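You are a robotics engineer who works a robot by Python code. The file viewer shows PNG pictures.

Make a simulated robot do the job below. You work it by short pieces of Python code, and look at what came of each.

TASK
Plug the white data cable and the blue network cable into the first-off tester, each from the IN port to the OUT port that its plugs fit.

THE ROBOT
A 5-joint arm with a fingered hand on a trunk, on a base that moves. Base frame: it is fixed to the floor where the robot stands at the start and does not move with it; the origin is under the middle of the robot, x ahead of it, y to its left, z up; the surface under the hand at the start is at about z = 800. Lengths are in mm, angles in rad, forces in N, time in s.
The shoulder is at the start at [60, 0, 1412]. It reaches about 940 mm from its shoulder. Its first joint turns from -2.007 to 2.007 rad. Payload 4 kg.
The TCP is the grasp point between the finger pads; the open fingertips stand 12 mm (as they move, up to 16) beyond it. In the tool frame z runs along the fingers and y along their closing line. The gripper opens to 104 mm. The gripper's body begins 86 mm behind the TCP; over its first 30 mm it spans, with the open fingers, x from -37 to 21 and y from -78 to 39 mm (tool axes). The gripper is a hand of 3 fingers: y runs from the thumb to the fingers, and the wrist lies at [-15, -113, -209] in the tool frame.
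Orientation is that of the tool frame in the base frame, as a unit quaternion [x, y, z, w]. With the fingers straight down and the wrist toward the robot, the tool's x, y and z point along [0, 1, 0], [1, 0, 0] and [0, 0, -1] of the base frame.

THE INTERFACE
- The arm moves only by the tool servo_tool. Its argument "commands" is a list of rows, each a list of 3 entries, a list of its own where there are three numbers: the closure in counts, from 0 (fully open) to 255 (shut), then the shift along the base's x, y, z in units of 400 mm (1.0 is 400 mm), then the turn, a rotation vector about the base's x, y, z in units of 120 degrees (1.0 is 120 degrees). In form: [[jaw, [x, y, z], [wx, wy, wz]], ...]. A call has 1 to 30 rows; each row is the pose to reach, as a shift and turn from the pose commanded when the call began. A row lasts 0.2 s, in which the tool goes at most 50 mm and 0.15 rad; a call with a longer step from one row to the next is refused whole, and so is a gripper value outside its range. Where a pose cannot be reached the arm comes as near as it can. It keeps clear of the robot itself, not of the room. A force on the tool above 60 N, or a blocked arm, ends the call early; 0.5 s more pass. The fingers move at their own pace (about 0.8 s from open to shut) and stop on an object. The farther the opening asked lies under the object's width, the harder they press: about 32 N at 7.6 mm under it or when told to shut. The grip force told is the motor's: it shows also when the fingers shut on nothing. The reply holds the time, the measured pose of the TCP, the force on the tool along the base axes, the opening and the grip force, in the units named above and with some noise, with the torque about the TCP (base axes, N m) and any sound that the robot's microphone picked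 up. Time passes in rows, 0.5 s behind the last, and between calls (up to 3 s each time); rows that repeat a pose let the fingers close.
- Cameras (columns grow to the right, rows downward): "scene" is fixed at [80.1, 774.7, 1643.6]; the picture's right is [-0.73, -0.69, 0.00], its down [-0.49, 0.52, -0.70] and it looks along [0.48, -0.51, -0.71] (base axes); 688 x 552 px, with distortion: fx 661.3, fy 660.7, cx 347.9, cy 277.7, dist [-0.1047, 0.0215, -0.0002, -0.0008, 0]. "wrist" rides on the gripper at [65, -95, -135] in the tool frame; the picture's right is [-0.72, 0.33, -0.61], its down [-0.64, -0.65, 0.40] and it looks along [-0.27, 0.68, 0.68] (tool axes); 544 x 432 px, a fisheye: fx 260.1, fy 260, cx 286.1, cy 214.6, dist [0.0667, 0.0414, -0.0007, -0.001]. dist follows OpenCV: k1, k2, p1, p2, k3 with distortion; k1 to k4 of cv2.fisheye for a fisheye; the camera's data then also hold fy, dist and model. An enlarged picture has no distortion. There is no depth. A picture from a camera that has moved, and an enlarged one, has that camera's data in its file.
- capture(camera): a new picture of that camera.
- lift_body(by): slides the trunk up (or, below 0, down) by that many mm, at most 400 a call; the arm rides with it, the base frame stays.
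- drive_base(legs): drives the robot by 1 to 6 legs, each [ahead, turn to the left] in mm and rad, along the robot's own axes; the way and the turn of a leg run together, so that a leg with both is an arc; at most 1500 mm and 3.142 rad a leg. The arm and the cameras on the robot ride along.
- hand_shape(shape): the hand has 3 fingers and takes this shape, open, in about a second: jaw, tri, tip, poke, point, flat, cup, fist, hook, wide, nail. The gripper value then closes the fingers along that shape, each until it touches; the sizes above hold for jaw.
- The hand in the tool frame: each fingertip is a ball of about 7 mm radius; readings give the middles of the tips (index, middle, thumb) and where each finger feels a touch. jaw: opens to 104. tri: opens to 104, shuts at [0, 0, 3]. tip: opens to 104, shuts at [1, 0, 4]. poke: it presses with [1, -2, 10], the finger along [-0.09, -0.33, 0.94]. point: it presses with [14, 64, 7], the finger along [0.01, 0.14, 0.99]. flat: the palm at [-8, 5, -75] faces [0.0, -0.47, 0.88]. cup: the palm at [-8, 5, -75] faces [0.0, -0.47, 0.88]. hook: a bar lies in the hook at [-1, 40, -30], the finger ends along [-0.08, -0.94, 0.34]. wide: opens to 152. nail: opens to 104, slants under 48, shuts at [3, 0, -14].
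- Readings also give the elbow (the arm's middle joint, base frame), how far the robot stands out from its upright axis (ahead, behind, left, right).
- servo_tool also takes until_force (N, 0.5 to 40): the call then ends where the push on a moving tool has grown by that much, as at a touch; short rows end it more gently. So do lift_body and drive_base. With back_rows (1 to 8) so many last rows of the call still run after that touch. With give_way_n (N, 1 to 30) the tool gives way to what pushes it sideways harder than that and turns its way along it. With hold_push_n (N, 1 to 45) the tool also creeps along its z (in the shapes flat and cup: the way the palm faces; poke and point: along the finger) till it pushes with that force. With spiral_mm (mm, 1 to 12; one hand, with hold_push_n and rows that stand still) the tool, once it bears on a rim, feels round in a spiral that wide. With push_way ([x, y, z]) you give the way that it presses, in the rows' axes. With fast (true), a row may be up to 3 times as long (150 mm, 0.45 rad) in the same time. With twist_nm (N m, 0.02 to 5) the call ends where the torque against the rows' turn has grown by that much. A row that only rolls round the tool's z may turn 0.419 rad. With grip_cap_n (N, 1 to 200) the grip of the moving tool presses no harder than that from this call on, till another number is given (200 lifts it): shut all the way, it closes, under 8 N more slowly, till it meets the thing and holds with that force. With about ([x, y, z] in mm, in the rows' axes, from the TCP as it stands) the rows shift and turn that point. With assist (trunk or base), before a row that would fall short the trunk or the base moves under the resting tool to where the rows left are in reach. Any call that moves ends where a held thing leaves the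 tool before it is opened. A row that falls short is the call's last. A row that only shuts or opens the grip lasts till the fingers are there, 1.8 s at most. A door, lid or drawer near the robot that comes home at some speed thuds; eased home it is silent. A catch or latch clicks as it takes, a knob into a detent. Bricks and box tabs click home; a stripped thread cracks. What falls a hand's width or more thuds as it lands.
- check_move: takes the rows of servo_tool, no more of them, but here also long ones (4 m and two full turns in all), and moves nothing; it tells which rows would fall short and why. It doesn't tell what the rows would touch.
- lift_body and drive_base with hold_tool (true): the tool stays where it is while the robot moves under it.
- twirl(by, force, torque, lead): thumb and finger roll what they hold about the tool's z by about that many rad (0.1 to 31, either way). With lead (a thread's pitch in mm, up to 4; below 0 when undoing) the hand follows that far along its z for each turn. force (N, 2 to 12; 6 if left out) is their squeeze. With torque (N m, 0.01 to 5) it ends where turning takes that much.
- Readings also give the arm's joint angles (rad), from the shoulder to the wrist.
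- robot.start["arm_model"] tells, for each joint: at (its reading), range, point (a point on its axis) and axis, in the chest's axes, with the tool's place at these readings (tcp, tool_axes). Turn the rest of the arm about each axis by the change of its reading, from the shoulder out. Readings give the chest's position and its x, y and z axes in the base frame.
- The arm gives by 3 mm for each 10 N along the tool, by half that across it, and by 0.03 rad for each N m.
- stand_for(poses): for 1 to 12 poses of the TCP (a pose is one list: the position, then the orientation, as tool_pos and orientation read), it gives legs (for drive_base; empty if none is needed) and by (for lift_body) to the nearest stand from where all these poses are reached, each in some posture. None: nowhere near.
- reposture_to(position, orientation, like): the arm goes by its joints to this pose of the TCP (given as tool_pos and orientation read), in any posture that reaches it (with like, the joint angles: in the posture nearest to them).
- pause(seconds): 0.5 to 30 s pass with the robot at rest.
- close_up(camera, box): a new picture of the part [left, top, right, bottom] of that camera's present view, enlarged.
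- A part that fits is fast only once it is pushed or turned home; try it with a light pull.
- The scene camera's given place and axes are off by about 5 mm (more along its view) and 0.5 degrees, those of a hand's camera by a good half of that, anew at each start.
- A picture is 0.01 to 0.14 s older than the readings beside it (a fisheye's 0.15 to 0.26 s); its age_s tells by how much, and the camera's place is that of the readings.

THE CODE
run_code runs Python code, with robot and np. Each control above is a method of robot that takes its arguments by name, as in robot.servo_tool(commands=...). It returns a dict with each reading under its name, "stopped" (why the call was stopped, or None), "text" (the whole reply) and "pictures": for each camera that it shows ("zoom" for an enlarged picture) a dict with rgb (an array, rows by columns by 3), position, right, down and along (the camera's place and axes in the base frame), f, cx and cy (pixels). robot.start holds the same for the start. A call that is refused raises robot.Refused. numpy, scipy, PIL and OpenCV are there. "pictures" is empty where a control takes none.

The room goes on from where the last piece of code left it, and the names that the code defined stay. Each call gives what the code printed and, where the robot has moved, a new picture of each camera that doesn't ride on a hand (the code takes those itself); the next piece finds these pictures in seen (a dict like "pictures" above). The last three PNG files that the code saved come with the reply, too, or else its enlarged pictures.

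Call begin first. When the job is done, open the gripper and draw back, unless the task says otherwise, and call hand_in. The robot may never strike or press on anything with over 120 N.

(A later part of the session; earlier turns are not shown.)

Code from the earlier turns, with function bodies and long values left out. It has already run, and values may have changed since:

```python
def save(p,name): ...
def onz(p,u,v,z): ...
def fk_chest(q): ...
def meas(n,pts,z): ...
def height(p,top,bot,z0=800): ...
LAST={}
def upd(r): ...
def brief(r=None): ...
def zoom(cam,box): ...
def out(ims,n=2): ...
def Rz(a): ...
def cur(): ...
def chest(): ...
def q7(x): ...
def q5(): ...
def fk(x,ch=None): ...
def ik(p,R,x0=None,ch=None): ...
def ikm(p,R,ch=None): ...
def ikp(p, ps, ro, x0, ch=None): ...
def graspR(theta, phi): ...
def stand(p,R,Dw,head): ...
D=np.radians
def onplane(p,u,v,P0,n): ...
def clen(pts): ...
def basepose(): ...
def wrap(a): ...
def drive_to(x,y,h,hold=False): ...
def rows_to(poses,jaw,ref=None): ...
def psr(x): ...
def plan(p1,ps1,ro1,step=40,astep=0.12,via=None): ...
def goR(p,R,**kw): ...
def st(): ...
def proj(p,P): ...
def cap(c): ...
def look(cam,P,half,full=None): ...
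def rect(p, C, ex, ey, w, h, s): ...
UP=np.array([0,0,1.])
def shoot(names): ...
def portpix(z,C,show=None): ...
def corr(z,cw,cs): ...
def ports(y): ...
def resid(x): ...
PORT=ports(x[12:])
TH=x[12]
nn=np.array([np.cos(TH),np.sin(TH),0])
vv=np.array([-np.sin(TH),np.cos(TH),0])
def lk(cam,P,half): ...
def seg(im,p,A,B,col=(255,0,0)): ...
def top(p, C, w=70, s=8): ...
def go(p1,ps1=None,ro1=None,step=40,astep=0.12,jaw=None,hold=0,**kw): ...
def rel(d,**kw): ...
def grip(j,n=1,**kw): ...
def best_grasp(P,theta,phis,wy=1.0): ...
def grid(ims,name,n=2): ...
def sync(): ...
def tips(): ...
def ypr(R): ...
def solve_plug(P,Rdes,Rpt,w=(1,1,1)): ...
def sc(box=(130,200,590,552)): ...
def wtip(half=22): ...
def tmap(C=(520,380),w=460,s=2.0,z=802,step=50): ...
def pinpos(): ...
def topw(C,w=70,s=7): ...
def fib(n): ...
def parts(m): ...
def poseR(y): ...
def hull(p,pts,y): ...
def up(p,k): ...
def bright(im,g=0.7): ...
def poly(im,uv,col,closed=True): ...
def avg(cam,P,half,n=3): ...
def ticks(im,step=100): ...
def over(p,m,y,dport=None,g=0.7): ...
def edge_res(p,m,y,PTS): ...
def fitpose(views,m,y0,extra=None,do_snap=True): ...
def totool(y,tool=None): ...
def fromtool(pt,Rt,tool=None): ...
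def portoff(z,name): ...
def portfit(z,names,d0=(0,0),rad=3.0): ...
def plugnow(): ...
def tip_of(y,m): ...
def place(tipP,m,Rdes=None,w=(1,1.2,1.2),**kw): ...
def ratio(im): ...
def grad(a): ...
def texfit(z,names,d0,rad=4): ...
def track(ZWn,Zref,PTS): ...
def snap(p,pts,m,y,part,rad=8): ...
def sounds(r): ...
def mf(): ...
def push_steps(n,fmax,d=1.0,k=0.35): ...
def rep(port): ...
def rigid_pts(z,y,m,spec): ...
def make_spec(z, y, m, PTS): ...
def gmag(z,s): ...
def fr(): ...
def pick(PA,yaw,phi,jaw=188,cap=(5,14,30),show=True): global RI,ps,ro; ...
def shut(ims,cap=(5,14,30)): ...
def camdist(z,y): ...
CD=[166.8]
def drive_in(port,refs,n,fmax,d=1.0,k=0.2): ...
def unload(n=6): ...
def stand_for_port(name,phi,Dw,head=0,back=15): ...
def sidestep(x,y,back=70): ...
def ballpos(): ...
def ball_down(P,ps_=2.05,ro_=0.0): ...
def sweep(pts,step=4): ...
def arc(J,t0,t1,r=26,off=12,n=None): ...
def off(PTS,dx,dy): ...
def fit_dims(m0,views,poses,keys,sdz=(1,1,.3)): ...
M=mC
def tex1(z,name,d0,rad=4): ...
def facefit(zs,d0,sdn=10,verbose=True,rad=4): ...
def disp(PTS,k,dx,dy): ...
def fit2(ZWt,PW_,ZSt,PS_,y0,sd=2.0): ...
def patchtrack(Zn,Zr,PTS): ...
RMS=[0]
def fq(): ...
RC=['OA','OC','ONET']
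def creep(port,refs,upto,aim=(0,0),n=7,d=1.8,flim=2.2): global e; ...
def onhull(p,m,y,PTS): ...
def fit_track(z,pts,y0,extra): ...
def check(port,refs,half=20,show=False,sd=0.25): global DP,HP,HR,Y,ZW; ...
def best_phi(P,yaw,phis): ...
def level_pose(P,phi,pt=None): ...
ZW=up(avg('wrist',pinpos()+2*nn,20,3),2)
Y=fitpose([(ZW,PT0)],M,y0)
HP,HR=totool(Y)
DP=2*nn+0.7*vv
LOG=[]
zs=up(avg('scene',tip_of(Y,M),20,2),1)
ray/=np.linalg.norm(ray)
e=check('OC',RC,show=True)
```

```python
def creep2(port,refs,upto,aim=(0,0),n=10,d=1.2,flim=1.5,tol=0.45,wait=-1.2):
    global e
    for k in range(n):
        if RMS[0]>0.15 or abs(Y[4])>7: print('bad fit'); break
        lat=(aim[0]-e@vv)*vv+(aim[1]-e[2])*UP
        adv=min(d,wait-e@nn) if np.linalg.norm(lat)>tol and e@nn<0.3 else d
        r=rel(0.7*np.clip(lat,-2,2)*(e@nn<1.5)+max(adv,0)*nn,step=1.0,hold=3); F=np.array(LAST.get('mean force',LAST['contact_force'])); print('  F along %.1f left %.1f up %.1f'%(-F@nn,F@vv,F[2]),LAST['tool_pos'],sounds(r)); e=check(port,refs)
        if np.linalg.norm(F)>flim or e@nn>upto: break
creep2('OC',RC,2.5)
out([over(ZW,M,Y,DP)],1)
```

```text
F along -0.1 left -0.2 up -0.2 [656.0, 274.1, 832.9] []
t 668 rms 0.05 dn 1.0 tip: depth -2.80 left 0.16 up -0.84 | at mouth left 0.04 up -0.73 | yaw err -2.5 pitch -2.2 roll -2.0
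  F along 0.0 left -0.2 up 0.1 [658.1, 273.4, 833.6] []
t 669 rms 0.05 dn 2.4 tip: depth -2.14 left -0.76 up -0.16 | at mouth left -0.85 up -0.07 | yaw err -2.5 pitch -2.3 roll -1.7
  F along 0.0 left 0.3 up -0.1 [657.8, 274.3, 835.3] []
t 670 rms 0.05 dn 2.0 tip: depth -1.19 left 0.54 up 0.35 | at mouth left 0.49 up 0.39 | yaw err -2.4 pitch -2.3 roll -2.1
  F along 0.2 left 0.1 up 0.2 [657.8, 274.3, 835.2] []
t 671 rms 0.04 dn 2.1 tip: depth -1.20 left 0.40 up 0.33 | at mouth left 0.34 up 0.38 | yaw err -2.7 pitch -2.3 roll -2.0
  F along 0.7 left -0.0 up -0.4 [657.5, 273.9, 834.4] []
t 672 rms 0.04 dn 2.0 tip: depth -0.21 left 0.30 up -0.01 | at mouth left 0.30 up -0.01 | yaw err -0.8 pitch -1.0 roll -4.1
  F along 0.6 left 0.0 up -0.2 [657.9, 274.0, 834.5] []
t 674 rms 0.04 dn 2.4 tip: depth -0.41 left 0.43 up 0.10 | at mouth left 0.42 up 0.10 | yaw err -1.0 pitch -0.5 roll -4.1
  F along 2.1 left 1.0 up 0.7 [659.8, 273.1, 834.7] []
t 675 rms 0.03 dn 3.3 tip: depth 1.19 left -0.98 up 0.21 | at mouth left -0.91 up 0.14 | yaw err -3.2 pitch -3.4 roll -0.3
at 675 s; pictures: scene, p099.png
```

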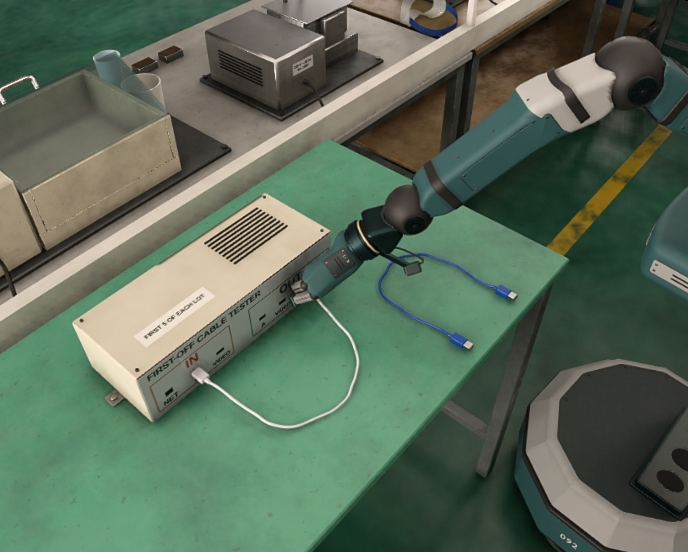

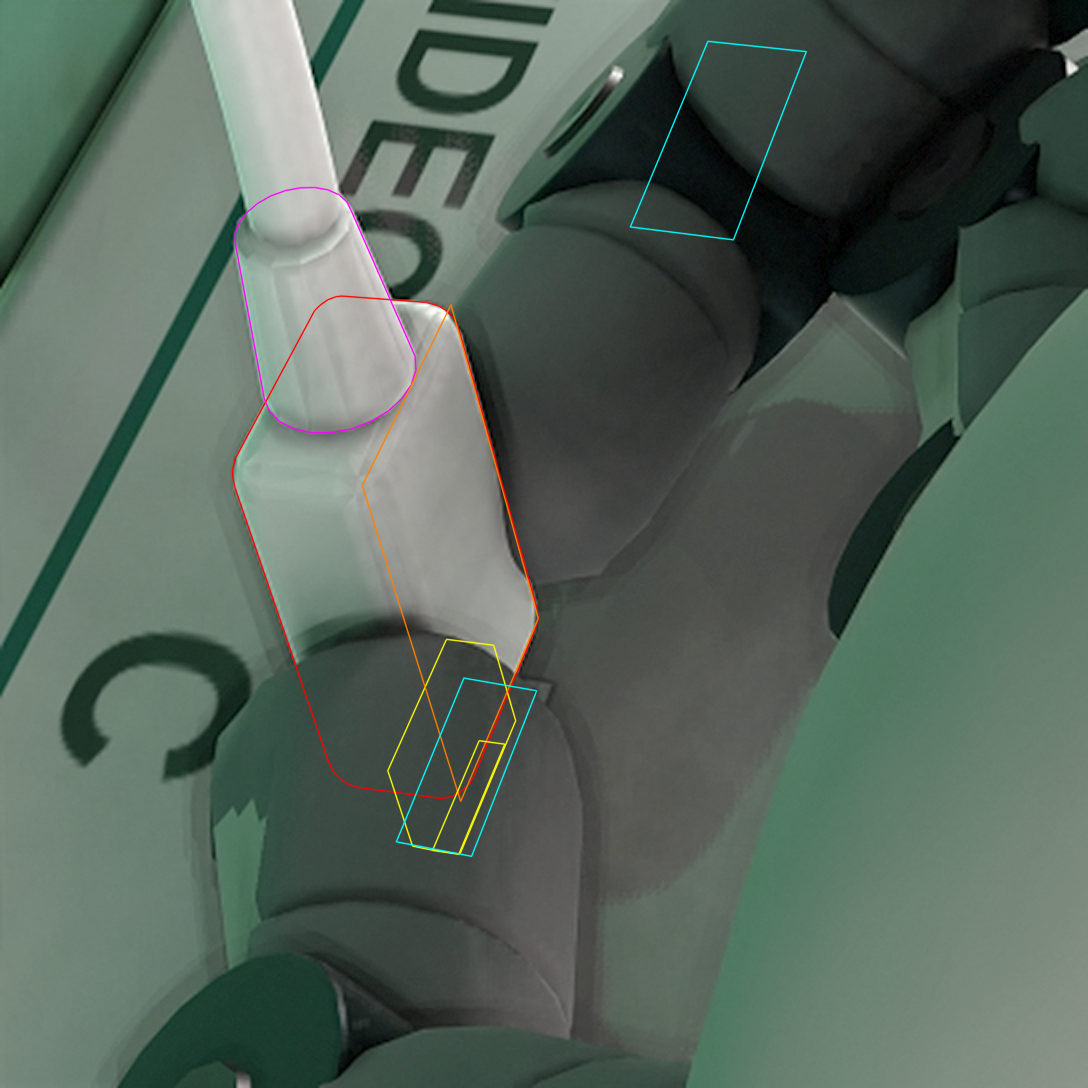

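```python
drive_in('OC',RC,4,5.5,d=0.9,k=0.3); tips()
```

```text
F along 2.6 left 2.7 up -0.9 pos [659.9, 273.0, 835.1] grip 6.4 19.8 [2.8, 8.5, -14.4] [3.3, -13.6, -15.2]
t 677 rms 0.04 dn 3.3 tip: depth 1.26 left -0.87 up 0.10 | at mouth left -0.80 up 0.07 | yaw err -3.5 pitch -1.4 roll 0.6
F along 3.3 left -0.2 up 0.6 pos [662.2, 273.9, 833.5] grip 6.5 20.0 [2.8, 8.5, -14.4] [4.4, -13.3, -15.4]
t 678 rms 0.14 dn 1.6 tip: depth 1.11 left 2.04 up -2.19 | at mouth left 1.99 up -2.12 | yaw err 2.3 pitch 3.2 roll 0.5
F along 4.7 left 0.2 up 0.2 pos [662.4, 273.9, 833.5] grip 6.5 20.7 [2.8, 8.5, -14.4] [4.4, -13.3, -15.4]
t 679 rms 0.14 dn 1.6 tip: depth 1.25 left 1.81 up -2.20 | at mouth left 1.78 up -2.13 | yaw err 1.7 pitch 3.2 roll 0.4
F along 7.2 left 0.6 up 0.6 pos [661.8, 274.1, 834.1] grip 6.3 19.6 [2.8, 8.5, -14.4] [2.4, -12.7, -15.0]
t 681 rms 0.13 dn 1.7 tip: depth 1.60 left 1.93 up -2.17 | at mouth left 1.91 up -2.08 | yaw err 0.8 pitch 3.4 roll 1.2
tips [2.8, 8.5, -14.4] [2.4, -12.7, -15.0] touch [[2.4, 4.4, -11.6], None, [2.3, -8.1, -11.2]]
at 681 s; pictures: scene, p100.png
```

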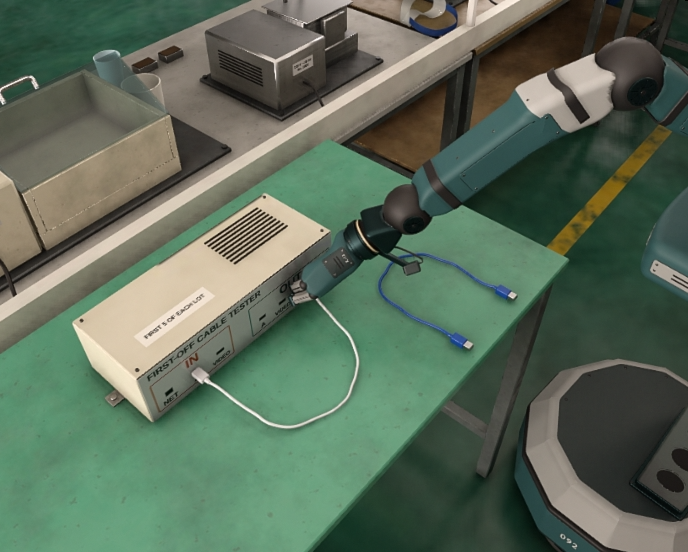

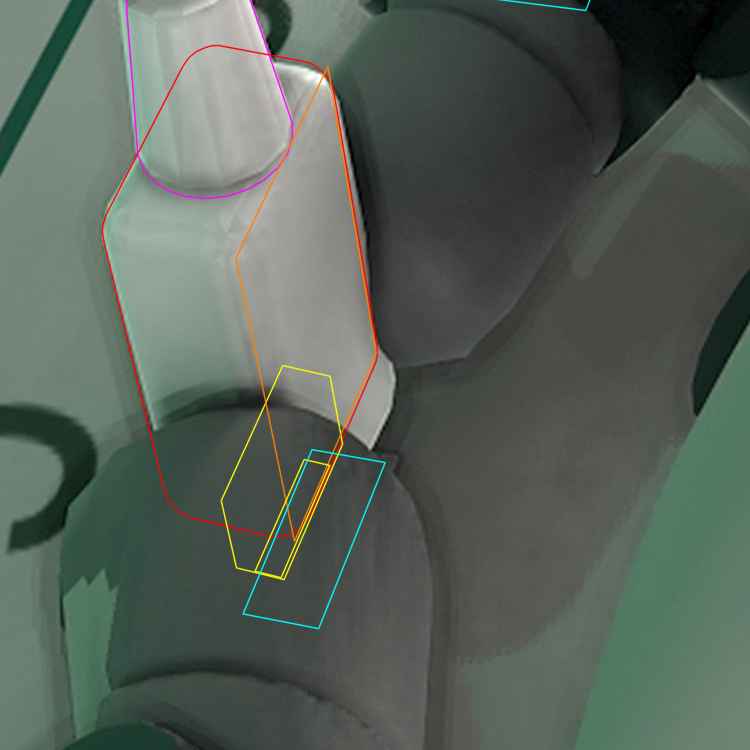

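```python
out([ticks(bright(ZW['rgb'],0.7))],1)
```

```text
at 681 s; pictures: p101.png
```

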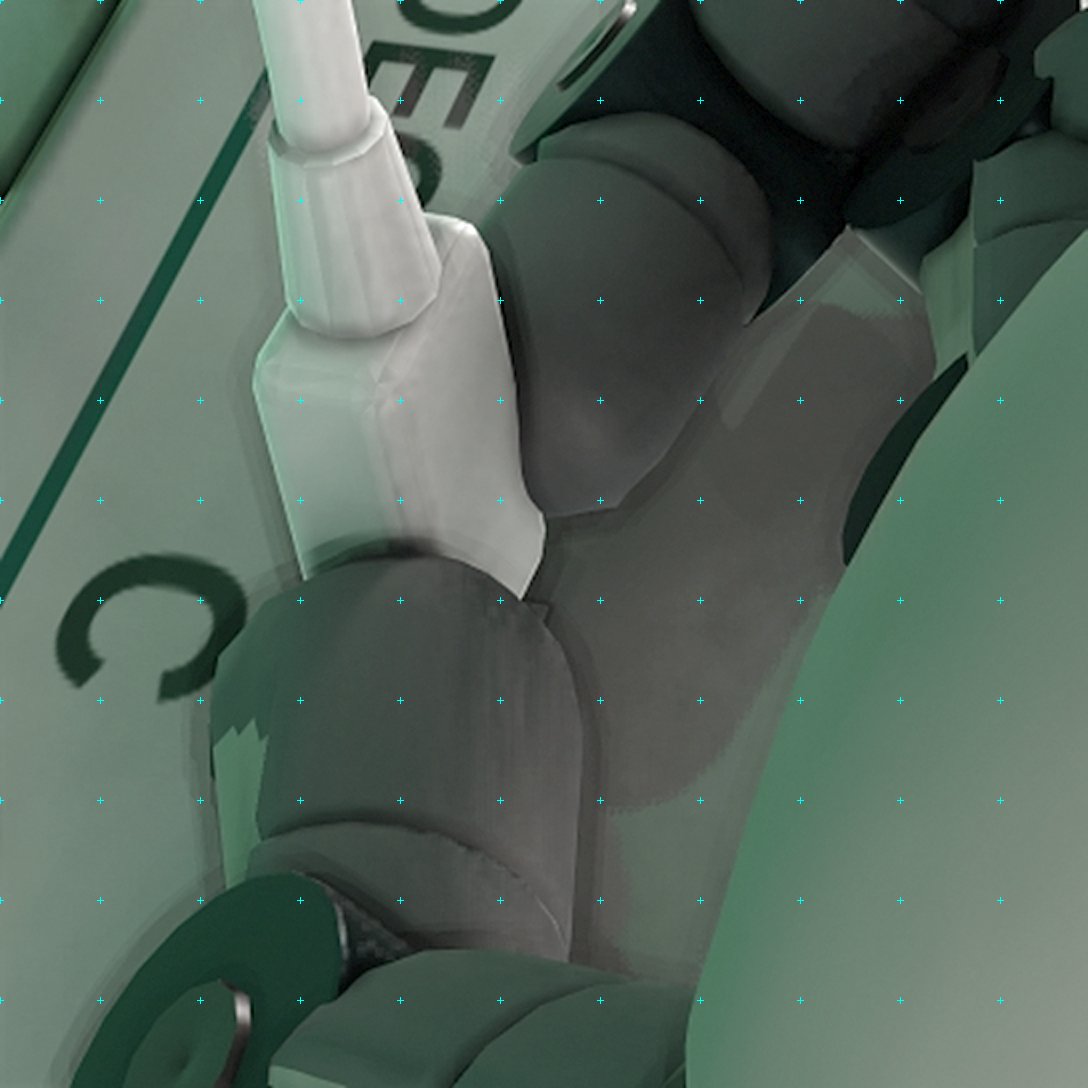

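```python
PT0={'body':[(278,325),(262,355),(257,400),(270,455),(285,515),(298,565),(432,212),(458,217),(478,235),(492,272),(505,330),(545,530),(541,555),(534,572),(526,590)],
'sleeve':[(271,170),(279,240),(286,295),(310,329),(350,337),(395,328),(428,303),(432,248),(412,185),(393,130)]}
y0=plugnow(); y0[3:]=[-1,-1.5,0]
Y=fitpose([(ZW,PT0)],M,y0,extra=lambda y:[(camdist(ZW,y)-CD[0])/0.25*0.5]*4)
HP,HR=totool(Y); ZW0=ZW; e=rep('OC')
e=check('OC',RC)
out([over(ZW,M,Y,DP)[100:900,100:900]],1)
```

```text
pose [647.66 274.56 840.08  -3.35  -1.43   2.26] sd [0.17 0.16 0.09 0.45 0.25 0.61] rms 0.032
tip: depth 2.05 left -0.48 up -0.15 | at mouth left -0.29 up -0.20 | yaw err -5.3 pitch -1.4 roll 2.3
t 681 rms 0.03 dn 1.7 tip: depth 2.05 left -0.46 up -0.15 | at mouth left -0.27 up -0.20 | yaw err -5.3 pitch -1.4 roll 2.3
at 681 s; pictures: p102.png
```

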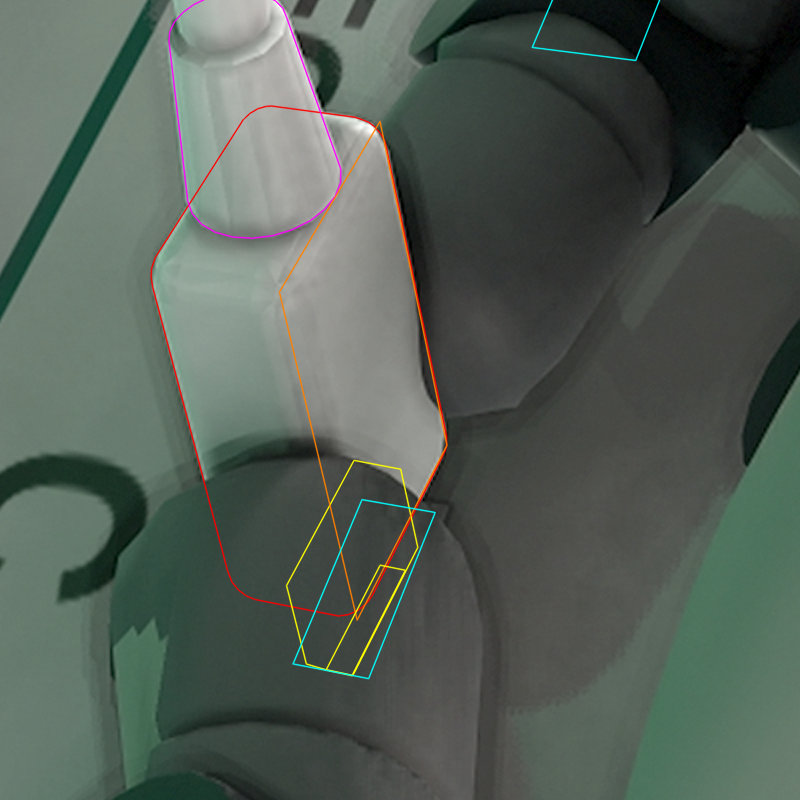

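```python
def push_in(port,refs,n,fmax,d=0.7,ky=0.12,kp=0.1):
    global e
    for i in range(n):
        ye=Y[3]-np.degrees(TH)
        lat=np.clip(ky*ye,-.7,.7)*vv+np.clip(-kp*Y[4],-.5,.5)*UP
        r=rel(d*nn+lat,step=1); s=sounds(r); F=fr(); s+=sounds(LAST); e=check(port,refs)
        if s: print('SOUND',s); break
        if -F@nn>fmax or abs(Y[4])>7 or abs(Y[3]-np.degrees(TH))>8 or RMS[0]>0.12: break
    out([over(ZW,M,Y,DP)[100:900,100:900]],1)
push_in('OC',RC,5,12); tips()
```

```text
F along 8.4 left 4.8 up -0.0 pos [662.5, 273.7, 834.3] grip 6.3 20.3 [2.8, 8.5, -14.4] [4.7, -12.6, -15.0]
t 682 rms 0.04 dn 2.8 tip: depth 2.15 left -0.29 up -0.14 | at mouth left -0.10 up -0.12 | yaw err -5.0 pitch 0.6 roll 2.3
F along 7.9 left 3.1 up 1.6 pos [661.7, 275.1, 833.9] grip 6.8 20.2 [2.8, 8.5, -14.4] [2.1, -11.5, -16.1]
t 684 rms 0.04 dn 2.3 tip: depth 3.47 left 0.57 up -0.57 | at mouth left 0.61 up -0.39 | yaw err -0.6 pitch 2.9 roll -3.0
F along 9.5 left 3.0 up 0.5 pos [661.9, 275.2, 834.0] grip 6.8 19.5 [2.8, 8.5, -14.4] [2.1, -11.5, -16.1]
t 686 rms 0.04 dn 1.7 tip: depth 3.75 left 0.68 up -0.61 | at mouth left 0.75 up -0.36 | yaw err -1.0 pitch 3.8 roll -2.9
F along 11.0 left 1.9 up 2.0 pos [664.0, 274.6, 834.2] grip 6.7 20.2 [2.8, 8.5, -14.4] [2.1, -11.5, -16.1]
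t 688 rms 0.04 dn 1.7 tip: depth 4.49 left 0.88 up -0.64 | at mouth left 0.96 up -0.41 | yaw err -1.1 pitch 2.9 roll -2.2
F along 9.7 left 6.3 up 3.2 pos [664.1, 274.3, 834.0] grip 6.8 20.2 [2.8, 8.5, -14.4] [2.1, -11.5, -16.1]
t 690 rms 0.05 dn 1.7 tip: depth 4.51 left 0.90 up -0.68 | at mouth left 0.94 up -0.48 | yaw err -0.4 pitch 2.6 roll -2.5
tips [2.8, 8.5, -14.4] [2.1, -11.5, -16.1] touch [[2.8, 5.2, -12.0], None, [2.7, -7.4, -13.8]]
at 690 s; pictures: scene, p103.png
```

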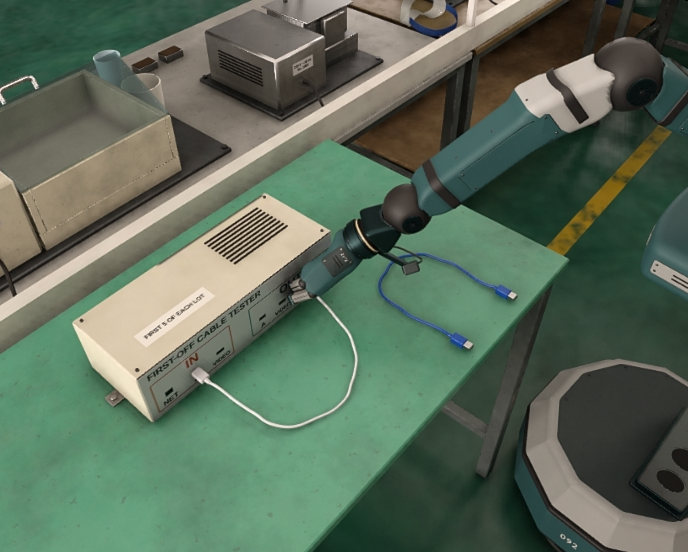

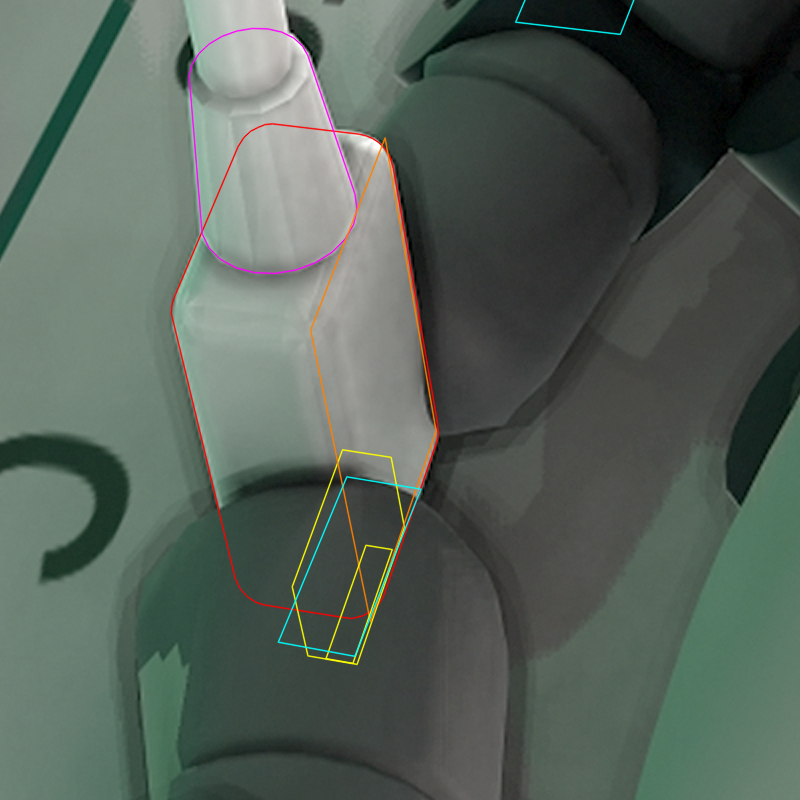

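```python
def push_in2(port,refs,n,fmax,d=0.7,k=0.15):
    global e
    for i in range(n):
        F=np.array(LAST.get('mean force',[0,0,0])); lat=F-nn*(F@nn)
        r=rel(d*nn+np.clip(k*lat,-.7,.7),step=1); s=sounds(r); F=fr(); s+=sounds(LAST); e=check(port,refs)
        if s: print('SOUND',s); break
        if -F@nn>fmax or abs(Y[4])>8 or abs(Y[3]-np.degrees(TH))>8 or RMS[0]>0.12: break
    out([over(ZW,M,Y,DP)[100:900,100:900]],1)
push_in2('OC',RC,5,15.5); tips()
```

```text
F along 11.6 left 1.9 up 2.2 pos [664.7, 273.7, 834.2] grip 6.8 19.9 [3.8, 8.4, -13.7] [2.1, -11.5, -16.1]
t 691 rms 0.05 dn 1.6 tip: depth 4.92 left 1.07 up -0.74 | at mouth left 1.16 up -0.50 | yaw err -1.1 pitch 2.8 roll -1.8
F along 11.3 left 4.7 up 0.6 pos [665.8, 273.0, 834.1] grip 6.8 20.1 [3.8, 8.4, -13.7] [2.4, -11.9, -16.0]
t 693 rms 0.06 dn 2.0 tip: depth 5.23 left 1.20 up -0.83 | at mouth left 1.35 up -0.36 | yaw err -1.7 pitch 5.2 roll -0.3
F along 14.0 left 2.2 up 1.9 pos [666.1, 273.2, 834.0] grip 7.0 19.6 [3.8, 8.4, -13.7] [2.4, -11.9, -16.0]
t 695 rms 0.06 dn 1.9 tip: depth 5.56 left 1.23 up -0.85 | at mouth left 1.47 up -0.42 | yaw err -2.4 pitch 4.5 roll 0.4
F along 12.3 left 1.0 up 0.4 pos [666.1, 273.3, 834.1] grip 7.0 20.0 [3.8, 8.4, -13.7] [2.8, -13.2, -15.2]
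t 697 rms 0.06 dn 2.0 tip: depth 5.51 left 1.28 up -0.91 | at mouth left 1.51 up -0.43 | yaw err -2.4 pitch 4.9 roll 0.2
F along 13.4 left -1.4 up 0.1 pos [666.3, 273.9, 833.3] grip 6.8 19.9 [3.8, 8.4, -13.7] [2.8, -13.2, -15.2]
t 698 rms 0.06 dn 1.9 tip: depth 5.58 left 1.32 up -0.91 | at mouth left 1.63 up -0.44 | yaw err -3.2 pitch 4.8 roll 1.2
tips [3.8, 8.4, -13.7] [2.8, -13.2, -15.2] touch [[2.7, 5.1, -13.5], [-17.1, 24.4, -25.8], [3.0, -7.3, -13.2]]
at 699 s; pictures: scene, p104.png
```

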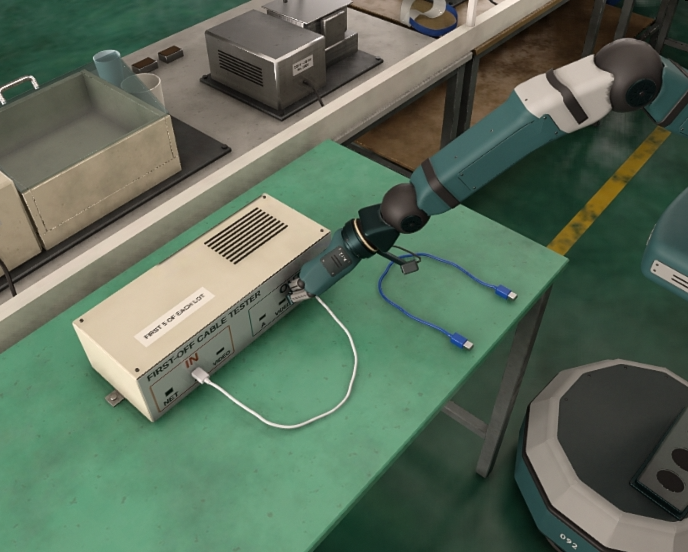

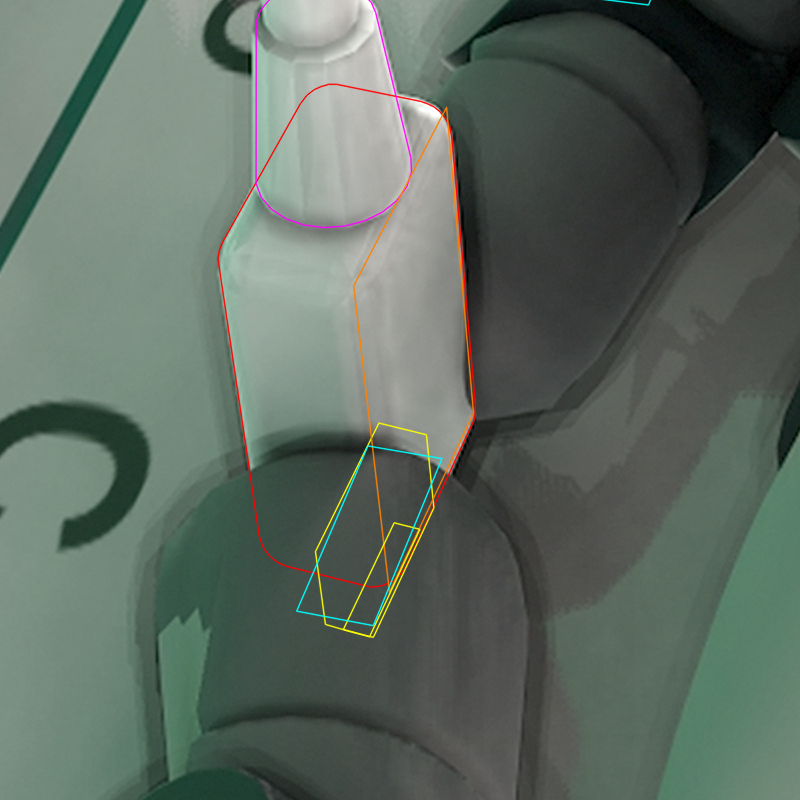

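```python
for i in range(8):
    F=np.array(LAST['mean force'])
    if np.linalg.norm(F)<3: break
    rel(np.clip(0.18*F,-1.2,1.2),step=1); fr()
tips()
e=check('OC',RC)
a=poseR(Y)[:,0]; m_=e-a*(e@nn)/(a@nn); CD[0]-=(m_@vv+0.0)/0.56; print(CD)
e=check('OC',RC)
p,R=cur(); T=np.array(LAST['fingertips']); print('tips in plug frame',(poseR(Y).T@((R@T.T).T+p-Y[:3]).T).T.round(1))
zs=up(avg('scene',tip_of(Y,M),20,2),1)
out([over(ZW,M,Y,DP),over(zs,M,Y,None,1.0)],2)
```

```text
F along 11.9 left -0.3 up 2.1 pos [666.3, 273.8, 833.1] grip 6.9 20.1 [3.8, 8.4, -13.7] [2.8, -13.2, -15.2]
F along 8.5 left 0.7 up 0.9 pos [666.1, 273.8, 833.2] grip 6.8 20.3 [3.8, 8.4, -13.7] [2.8, -13.2, -15.2]
F along 7.1 left 0.8 up -0.7 pos [666.0, 273.7, 833.3] grip 7.0 20.1 [3.8, 8.4, -13.7] [2.8, -13.2, -15.2]
F along 4.5 left -0.3 up 0.2 pos [665.8, 273.8, 833.2] grip 6.9 20.1 [3.8, 8.4, -13.7] [2.8, -13.2, -15.2]
F along 0.7 left -1.7 up 0.6 pos [664.7, 273.2, 835.2] grip 6.3 20.2 [3.8, 8.4, -13.7] [2.5, -12.4, -15.0]
tips [3.8, 8.4, -13.7] [2.5, -12.4, -15.0] touch [[2.9, 5.3, -12.8], None, [2.3, -8.5, -13.3]]
t 705 rms 0.04 dn 3.4 tip: depth 5.25 left 1.09 up -0.68 | at mouth left 1.31 up -0.31 | yaw err -2.5 pitch 4.0 roll -1.0
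[np.float64(160.62256567066328)]
t 705 rms 0.03 dn 3.5 tip: depth 3.61 left -0.20 up 0.03 | at mouth left -0.05 up 0.29 | yaw err -2.3 pitch 4.2 roll -2.3
tips in plug frame [[  1.5   6.9   1.4]
 [-20.2  -6.6  42.4]
 [  2.4 -14.    2.1]]
at 705 s; pictures: scene, p105.png
```

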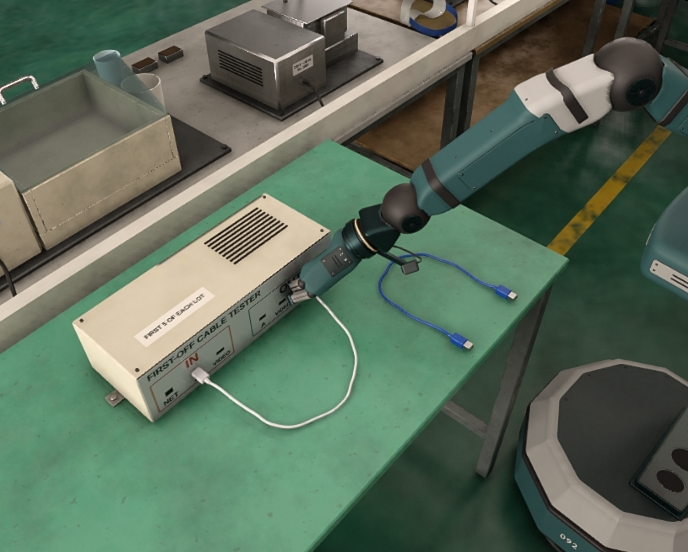

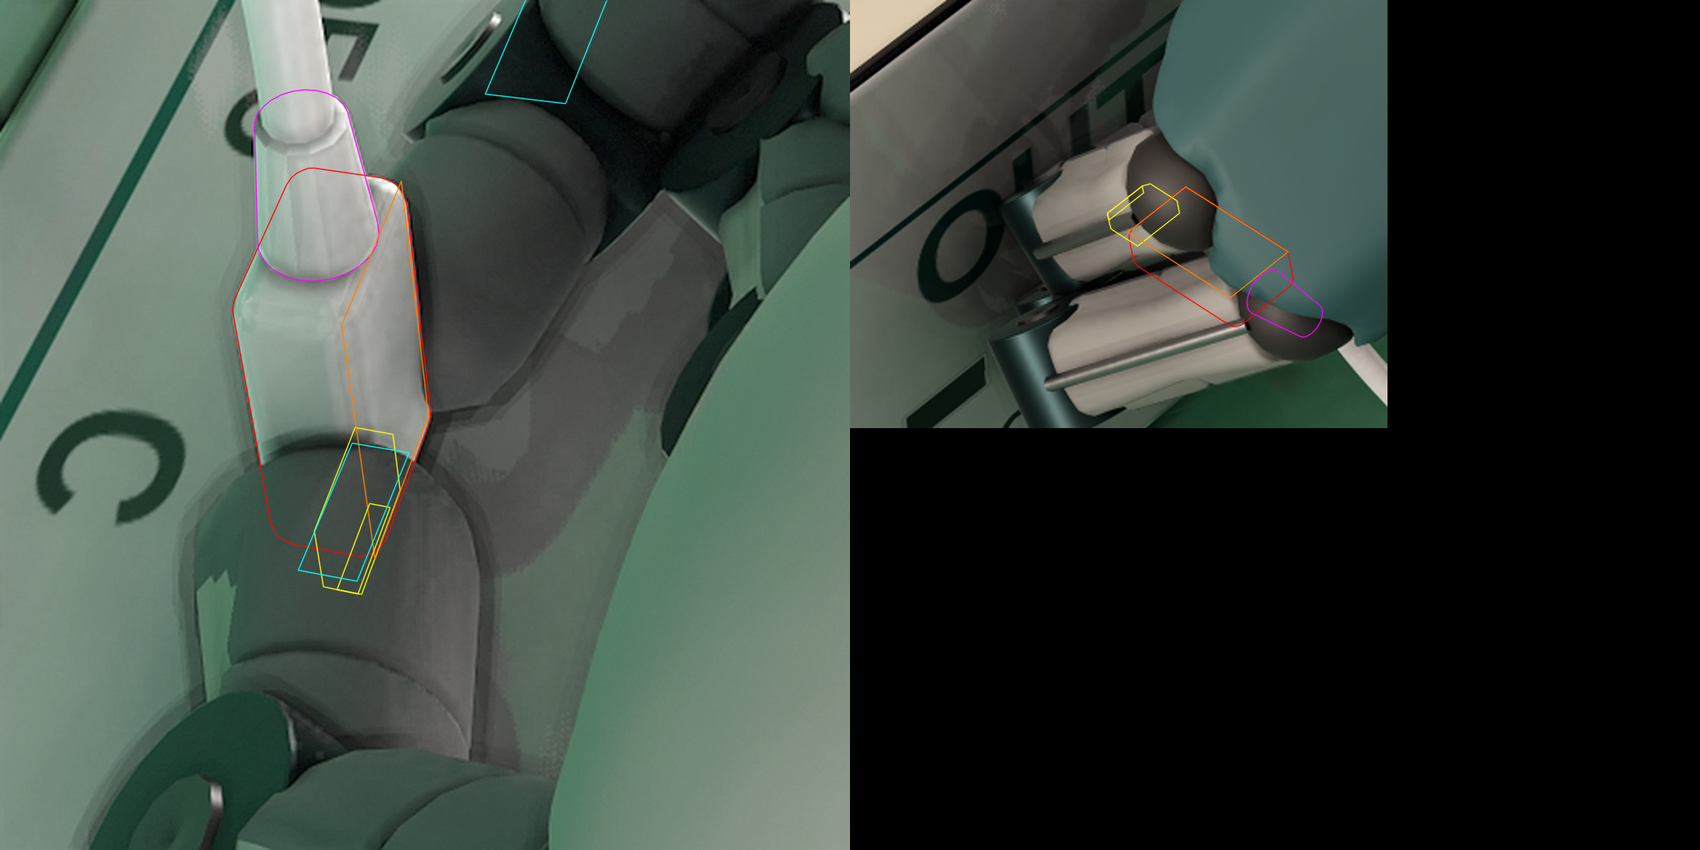

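```python
r=grip(205,3); st(); tips(); print(sounds(r))
ims=[wtip(25)]
r=rel(-8*nn,step=3,hold=2); st(); tips()
ims.append(wtip(25))
out([bright(i['rgb'],0.7) for i in ims],2)
```

```text
pos [664.9, 275.9, 834.1] q [-0.941  0.974  1.302 -0.061 -0.944] F [-0.59, -0.72, 0.02] T [0.04, -0.03, 0.04] gap 21.2 0.1 chest [114.7, -311.0, 1042.8]
tips [2.7, 17.7, -12.5] [1.4, -18.2, -15.3] touch [None, [-18.3, 32.3, -25.4], None]
[]
pos [655.9, 275.3, 836.1] q [-0.949  0.956  1.332 -0.073 -0.948] F [-0.1, -0.14, 0.08] T [0.02, -0.03, -0.05] gap 20.6 0.1 chest [114.8, -311.0, 1042.8]
tips [2.7, 17.7, -12.5] [1.4, -18.2, -15.3] touch None
at 708 s; pictures: scene, p106.png
```

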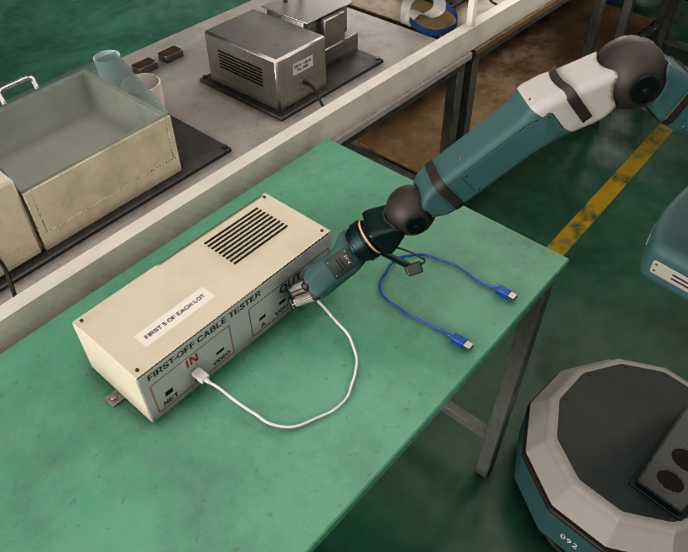

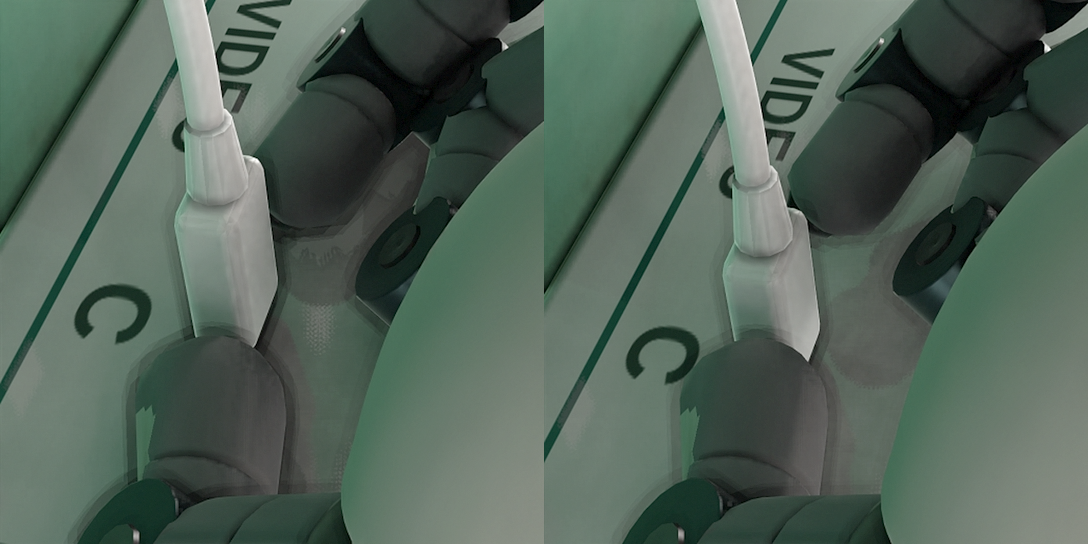

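```python
r=rel(np.array([0,-2.0,-2.2])+1.0*nn,step=1.5,hold=3); st()
ims=[wtip(25)]
r=grip(255,3,grip_cap_n=4); fr(); tips(); ims.append(wtip(25))
r=grip(255,2,grip_cap_n=14); fr(); tips(); ims.append(wtip(25))
out([bright(i['rgb'],0.7) for i in ims],3)
```

```text
pos [658.3, 271.5, 832.9] q [-0.944  0.958  1.337 -0.08  -0.949] F [-0.11, 0.07, 0.19] T [0.0, 0.02, 0.0] gap 20.6 0.0 chest [114.8, -311.0, 1042.8]
F along 0.4 left 1.8 up 0.1 pos [659.2, 271.7, 831.7] grip 9.1 4.2 [3.5, 11.3, -13.0] [1.3, -13.3, -15.0]
tips [3.5, 11.3, -13.0] [1.3, -13.3, -15.0] touch [[1.2, 6.5, -9.8], None, [2.5, -6.6, -15.6]]
F along 0.4 left 3.0 up 0.0 pos [659.0, 272.0, 831.6] grip 8.0 14.5 [3.5, 11.3, -13.0] [2.5, -12.6, -16.9]
tips [3.5, 11.3, -13.0] [2.5, -12.6, -16.9] touch [[-0.2, 5.5, -8.9], None, [0.6, -7.6, -12.2]]
at 713 s; pictures: scene, p107.png
```

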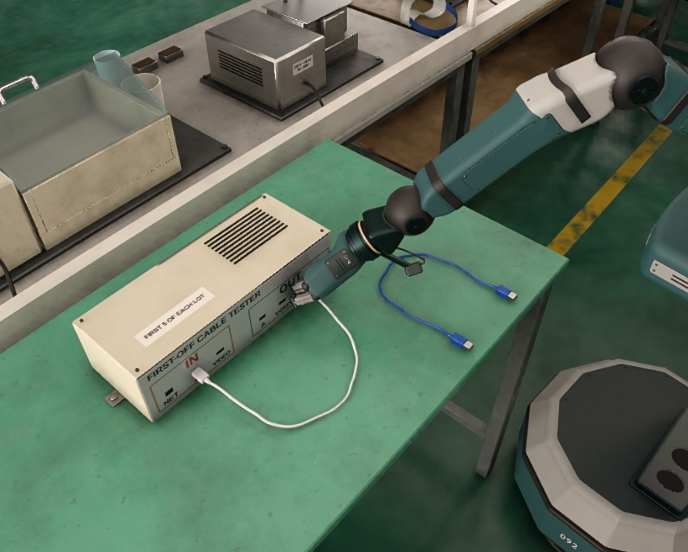

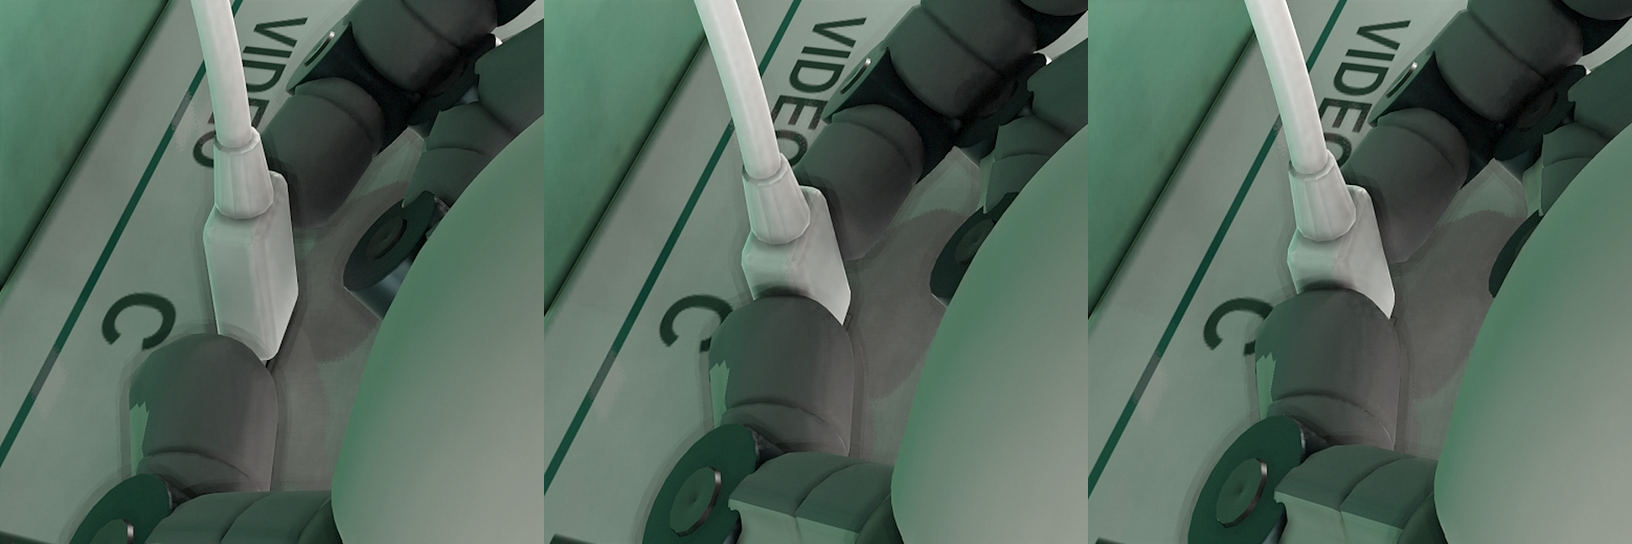

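```python
r=rel(0.9*vv+0.5*UP,step=1,hold=1); fr()
r=grip(255,2,grip_cap_n=28); fr(); tips()
ZW=up(avg('wrist',pinpos()+2*nn,20,2),2)
out([ticks(bright(ZW['rgb'],0.7))],1)
```

```text
F along 0.3 left 0.8 up -0.1 pos [659.1, 273.4, 832.9] grip 7.9 13.8 [3.5, 11.3, -13.0] [3.6, -12.9, -15.7]
F along -0.7 left 1.3 up -0.1 pos [658.8, 273.7, 833.2] grip 6.1 28.2 [3.4, 9.8, -12.8] [2.4, -12.5, -14.6]
tips [3.4, 9.8, -12.8] [2.4, -12.5, -14.6] touch [[0.4, 5.7, -8.4], None, [0.2, -6.7, -10.0]]
at 716 s; pictures: scene, p108.png
```

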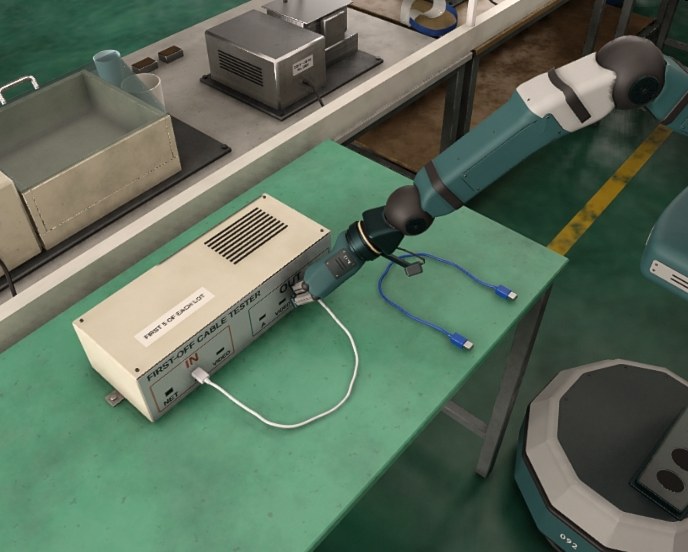

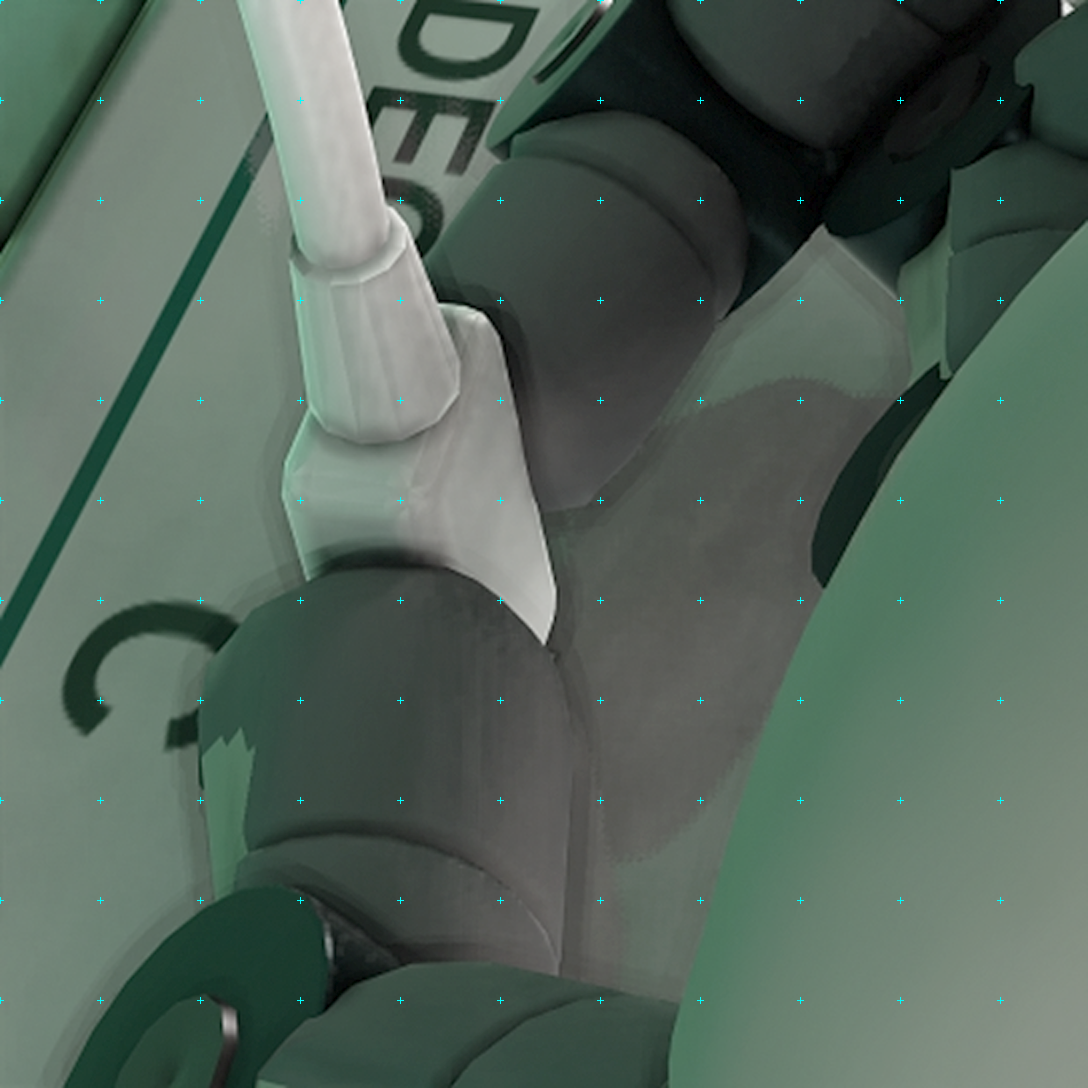

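```python
def mouth(y,port):
    e=tip_of(y,M)-PORT[port]-DP; a=poseR(y)[:,0]; return e-a*(e@nn)/(a@nn)
def check_in(port,refs):
    global e
    e=check(port,refs); m_=mouth(Y,port); ray=Y[:3]-ZW['position']; ray/=np.linalg.norm(ray)
    s=(m_@vv)/(ray@vv); CD[0]-=s; print('     -> true depth %.2f (of %.1f), up %.2f'%(e@nn-s*(ray@nn),M['sl'],m_[2]-s*ray[2])); return e-s*ray
PT0={'body':[(302,430),(289,460),(284,495),(293,530),(303,562),(452,305),(474,309),(494,328),(506,365),(522,430),(538,500),(548,560),(556,605),(551,628)],
'sleeve':[(293,280),(300,345),(307,398),(335,436),(372,443),(412,436),(445,412),(454,360),(432,292),(410,235)]}
y0=np.r_[PORT['OC']+DP+(3.6-M['sl']-M['L']/2)*nn,0,0,0]
Y=fitpose([(ZW,PT0)],M,y0,extra=lambda y:[(mouth(y,'OC')@vv)/0.2]); CD[0]=camdist(ZW,Y); print(CD)
HP,HR=totool(Y); ZW0=ZW; e=check_in('OC',RC)
def push_in2(port,refs,n,fmax,d=0.8,k=0.15):
    global e
    for i in range(n):
        F=np.array(LAST.get('mean force',[0,0,0])); lat=F-nn*(F@nn)
        r=rel(d*nn+np.clip(k*lat,-.7,.7),step=1); s=sounds(r); F=fr(); s+=sounds(LAST); e=check_in(port,refs)
        if s: print('SOUND',s); break
        if -F@nn>fmax or abs(Y[4])>8 or abs(Y[3]-np.degrees(TH))>8 or RMS[0]>0.12: break
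    out([over(ZW,M,Y,DP)[100:900,100:900]],1)
push_in2('OC',RC,9,15,d=1.0); tips()
```

```text
pose [649.87 273.77 839.37   1.09  -0.11  -1.17] sd [0.35 0.25 0.16 0.56 0.33 0.66] rms 0.039
[np.float64(167.61593184895867)]
t 716 rms 0.04 dn 1.5 tip: depth 4.41 left 0.87 up -0.42 | at mouth left 0.95 up -0.43 | yaw err -1.0 pitch -0.1 roll -1.2
     -> true depth 3.12 (of 6.6), up 0.14
F along 0.8 left 1.7 up 0.7 pos [658.8, 273.7, 833.1] grip 6.0 27.5 [3.4, 9.8, -12.8] [2.4, -12.5, -14.6]
t 717 rms 0.03 dn 1.5 tip: depth 3.30 left -0.19 up 0.19 | at mouth left -0.12 up 0.15 | yaw err -1.2 pitch -0.6 roll -2.6
     -> true depth 3.46 (of 6.6), up 0.08
F along 4.9 left 1.0 up 0.8 pos [658.9, 273.7, 833.2] grip 6.0 28.1 [3.4, 9.8, -12.8] [2.4, -12.5, -14.6]
t 718 rms 0.04 dn 1.4 tip: depth 3.49 left 0.08 up 0.04 | at mouth left 0.16 up -0.00 | yaw err -1.3 pitch -0.8 roll -2.3
     -> true depth 3.27 (of 6.6), up 0.10
F along 5.3 left -1.9 up 0.8 pos [658.9, 273.3, 834.1] grip 6.1 28.2 [3.4, 10.1, -13.3] [2.4, -12.5, -14.6]
t 719 rms 0.03 dn 1.5 tip: depth 3.40 left 0.06 up 0.09 | at mouth left 0.09 up 0.05 | yaw err -0.4 pitch -0.7 roll -2.8
     -> true depth 3.28 (of 6.6), up 0.11
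F along 6.7 left -1.0 up 0.7 pos [658.9, 273.2, 834.1] grip 6.1 27.6 [3.4, 10.1, -13.3] [2.4, -12.5, -14.6]
t 721 rms 0.03 dn 1.5 tip: depth 3.34 left -0.06 up 0.20 | at mouth left -0.04 up 0.15 | yaw err -0.3 pitch -0.8 roll -3.0
     -> true depth 3.39 (of 6.6), up 0.13
F along 10.7 left 2.1 up 0.4 pos [660.9, 273.6, 832.8] grip 6.5 28.3 [3.4, 10.1, -13.3] [2.4, -12.5, -14.6]
t 723 rms 0.04 dn 2.3 tip: depth 5.21 left 0.40 up -0.14 | at mouth left 0.52 up -0.24 | yaw err -1.3 pitch -1.1 roll -2.6
     -> true depth 4.50 (of 6.6), up 0.09
F along 11.6 left 2.7 up 0.9 pos [661.5, 273.9, 833.5] grip 6.5 28.2 [3.4, 10.1, -13.3] [2.4, -12.5, -14.6]
t 724 rms 0.03 dn 2.5 tip: depth 5.09 left -0.23 up 0.22 | at mouth left -0.11 up 0.14 | yaw err -1.4 pitch -0.9 roll -3.2
     -> true depth 5.23 (of 6.6), up 0.07
F along 9.9 left 4.1 up -0.1 pos [662.0, 273.3, 833.8] grip 6.5 28.2 [3.4, 10.1, -13.3] [2.8, -11.0, -15.2]
t 726 rms 0.03 dn 2.6 tip: depth 6.42 left -0.41 up 0.24 | at mouth left -0.24 up 0.19 | yaw err -1.5 pitch -0.4 roll -3.2
     -> true depth 6.75 (of 6.6), up 0.05
SOUND ['heard: snap']
tips [3.4, 10.1, -13.3] [2.8, -11.0, -15.2] touch [[-0.1, 5.3, -8.2], None, [1.5, -7.4, -12.1]]
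at 726 s; pictures: scene, p109.png
```

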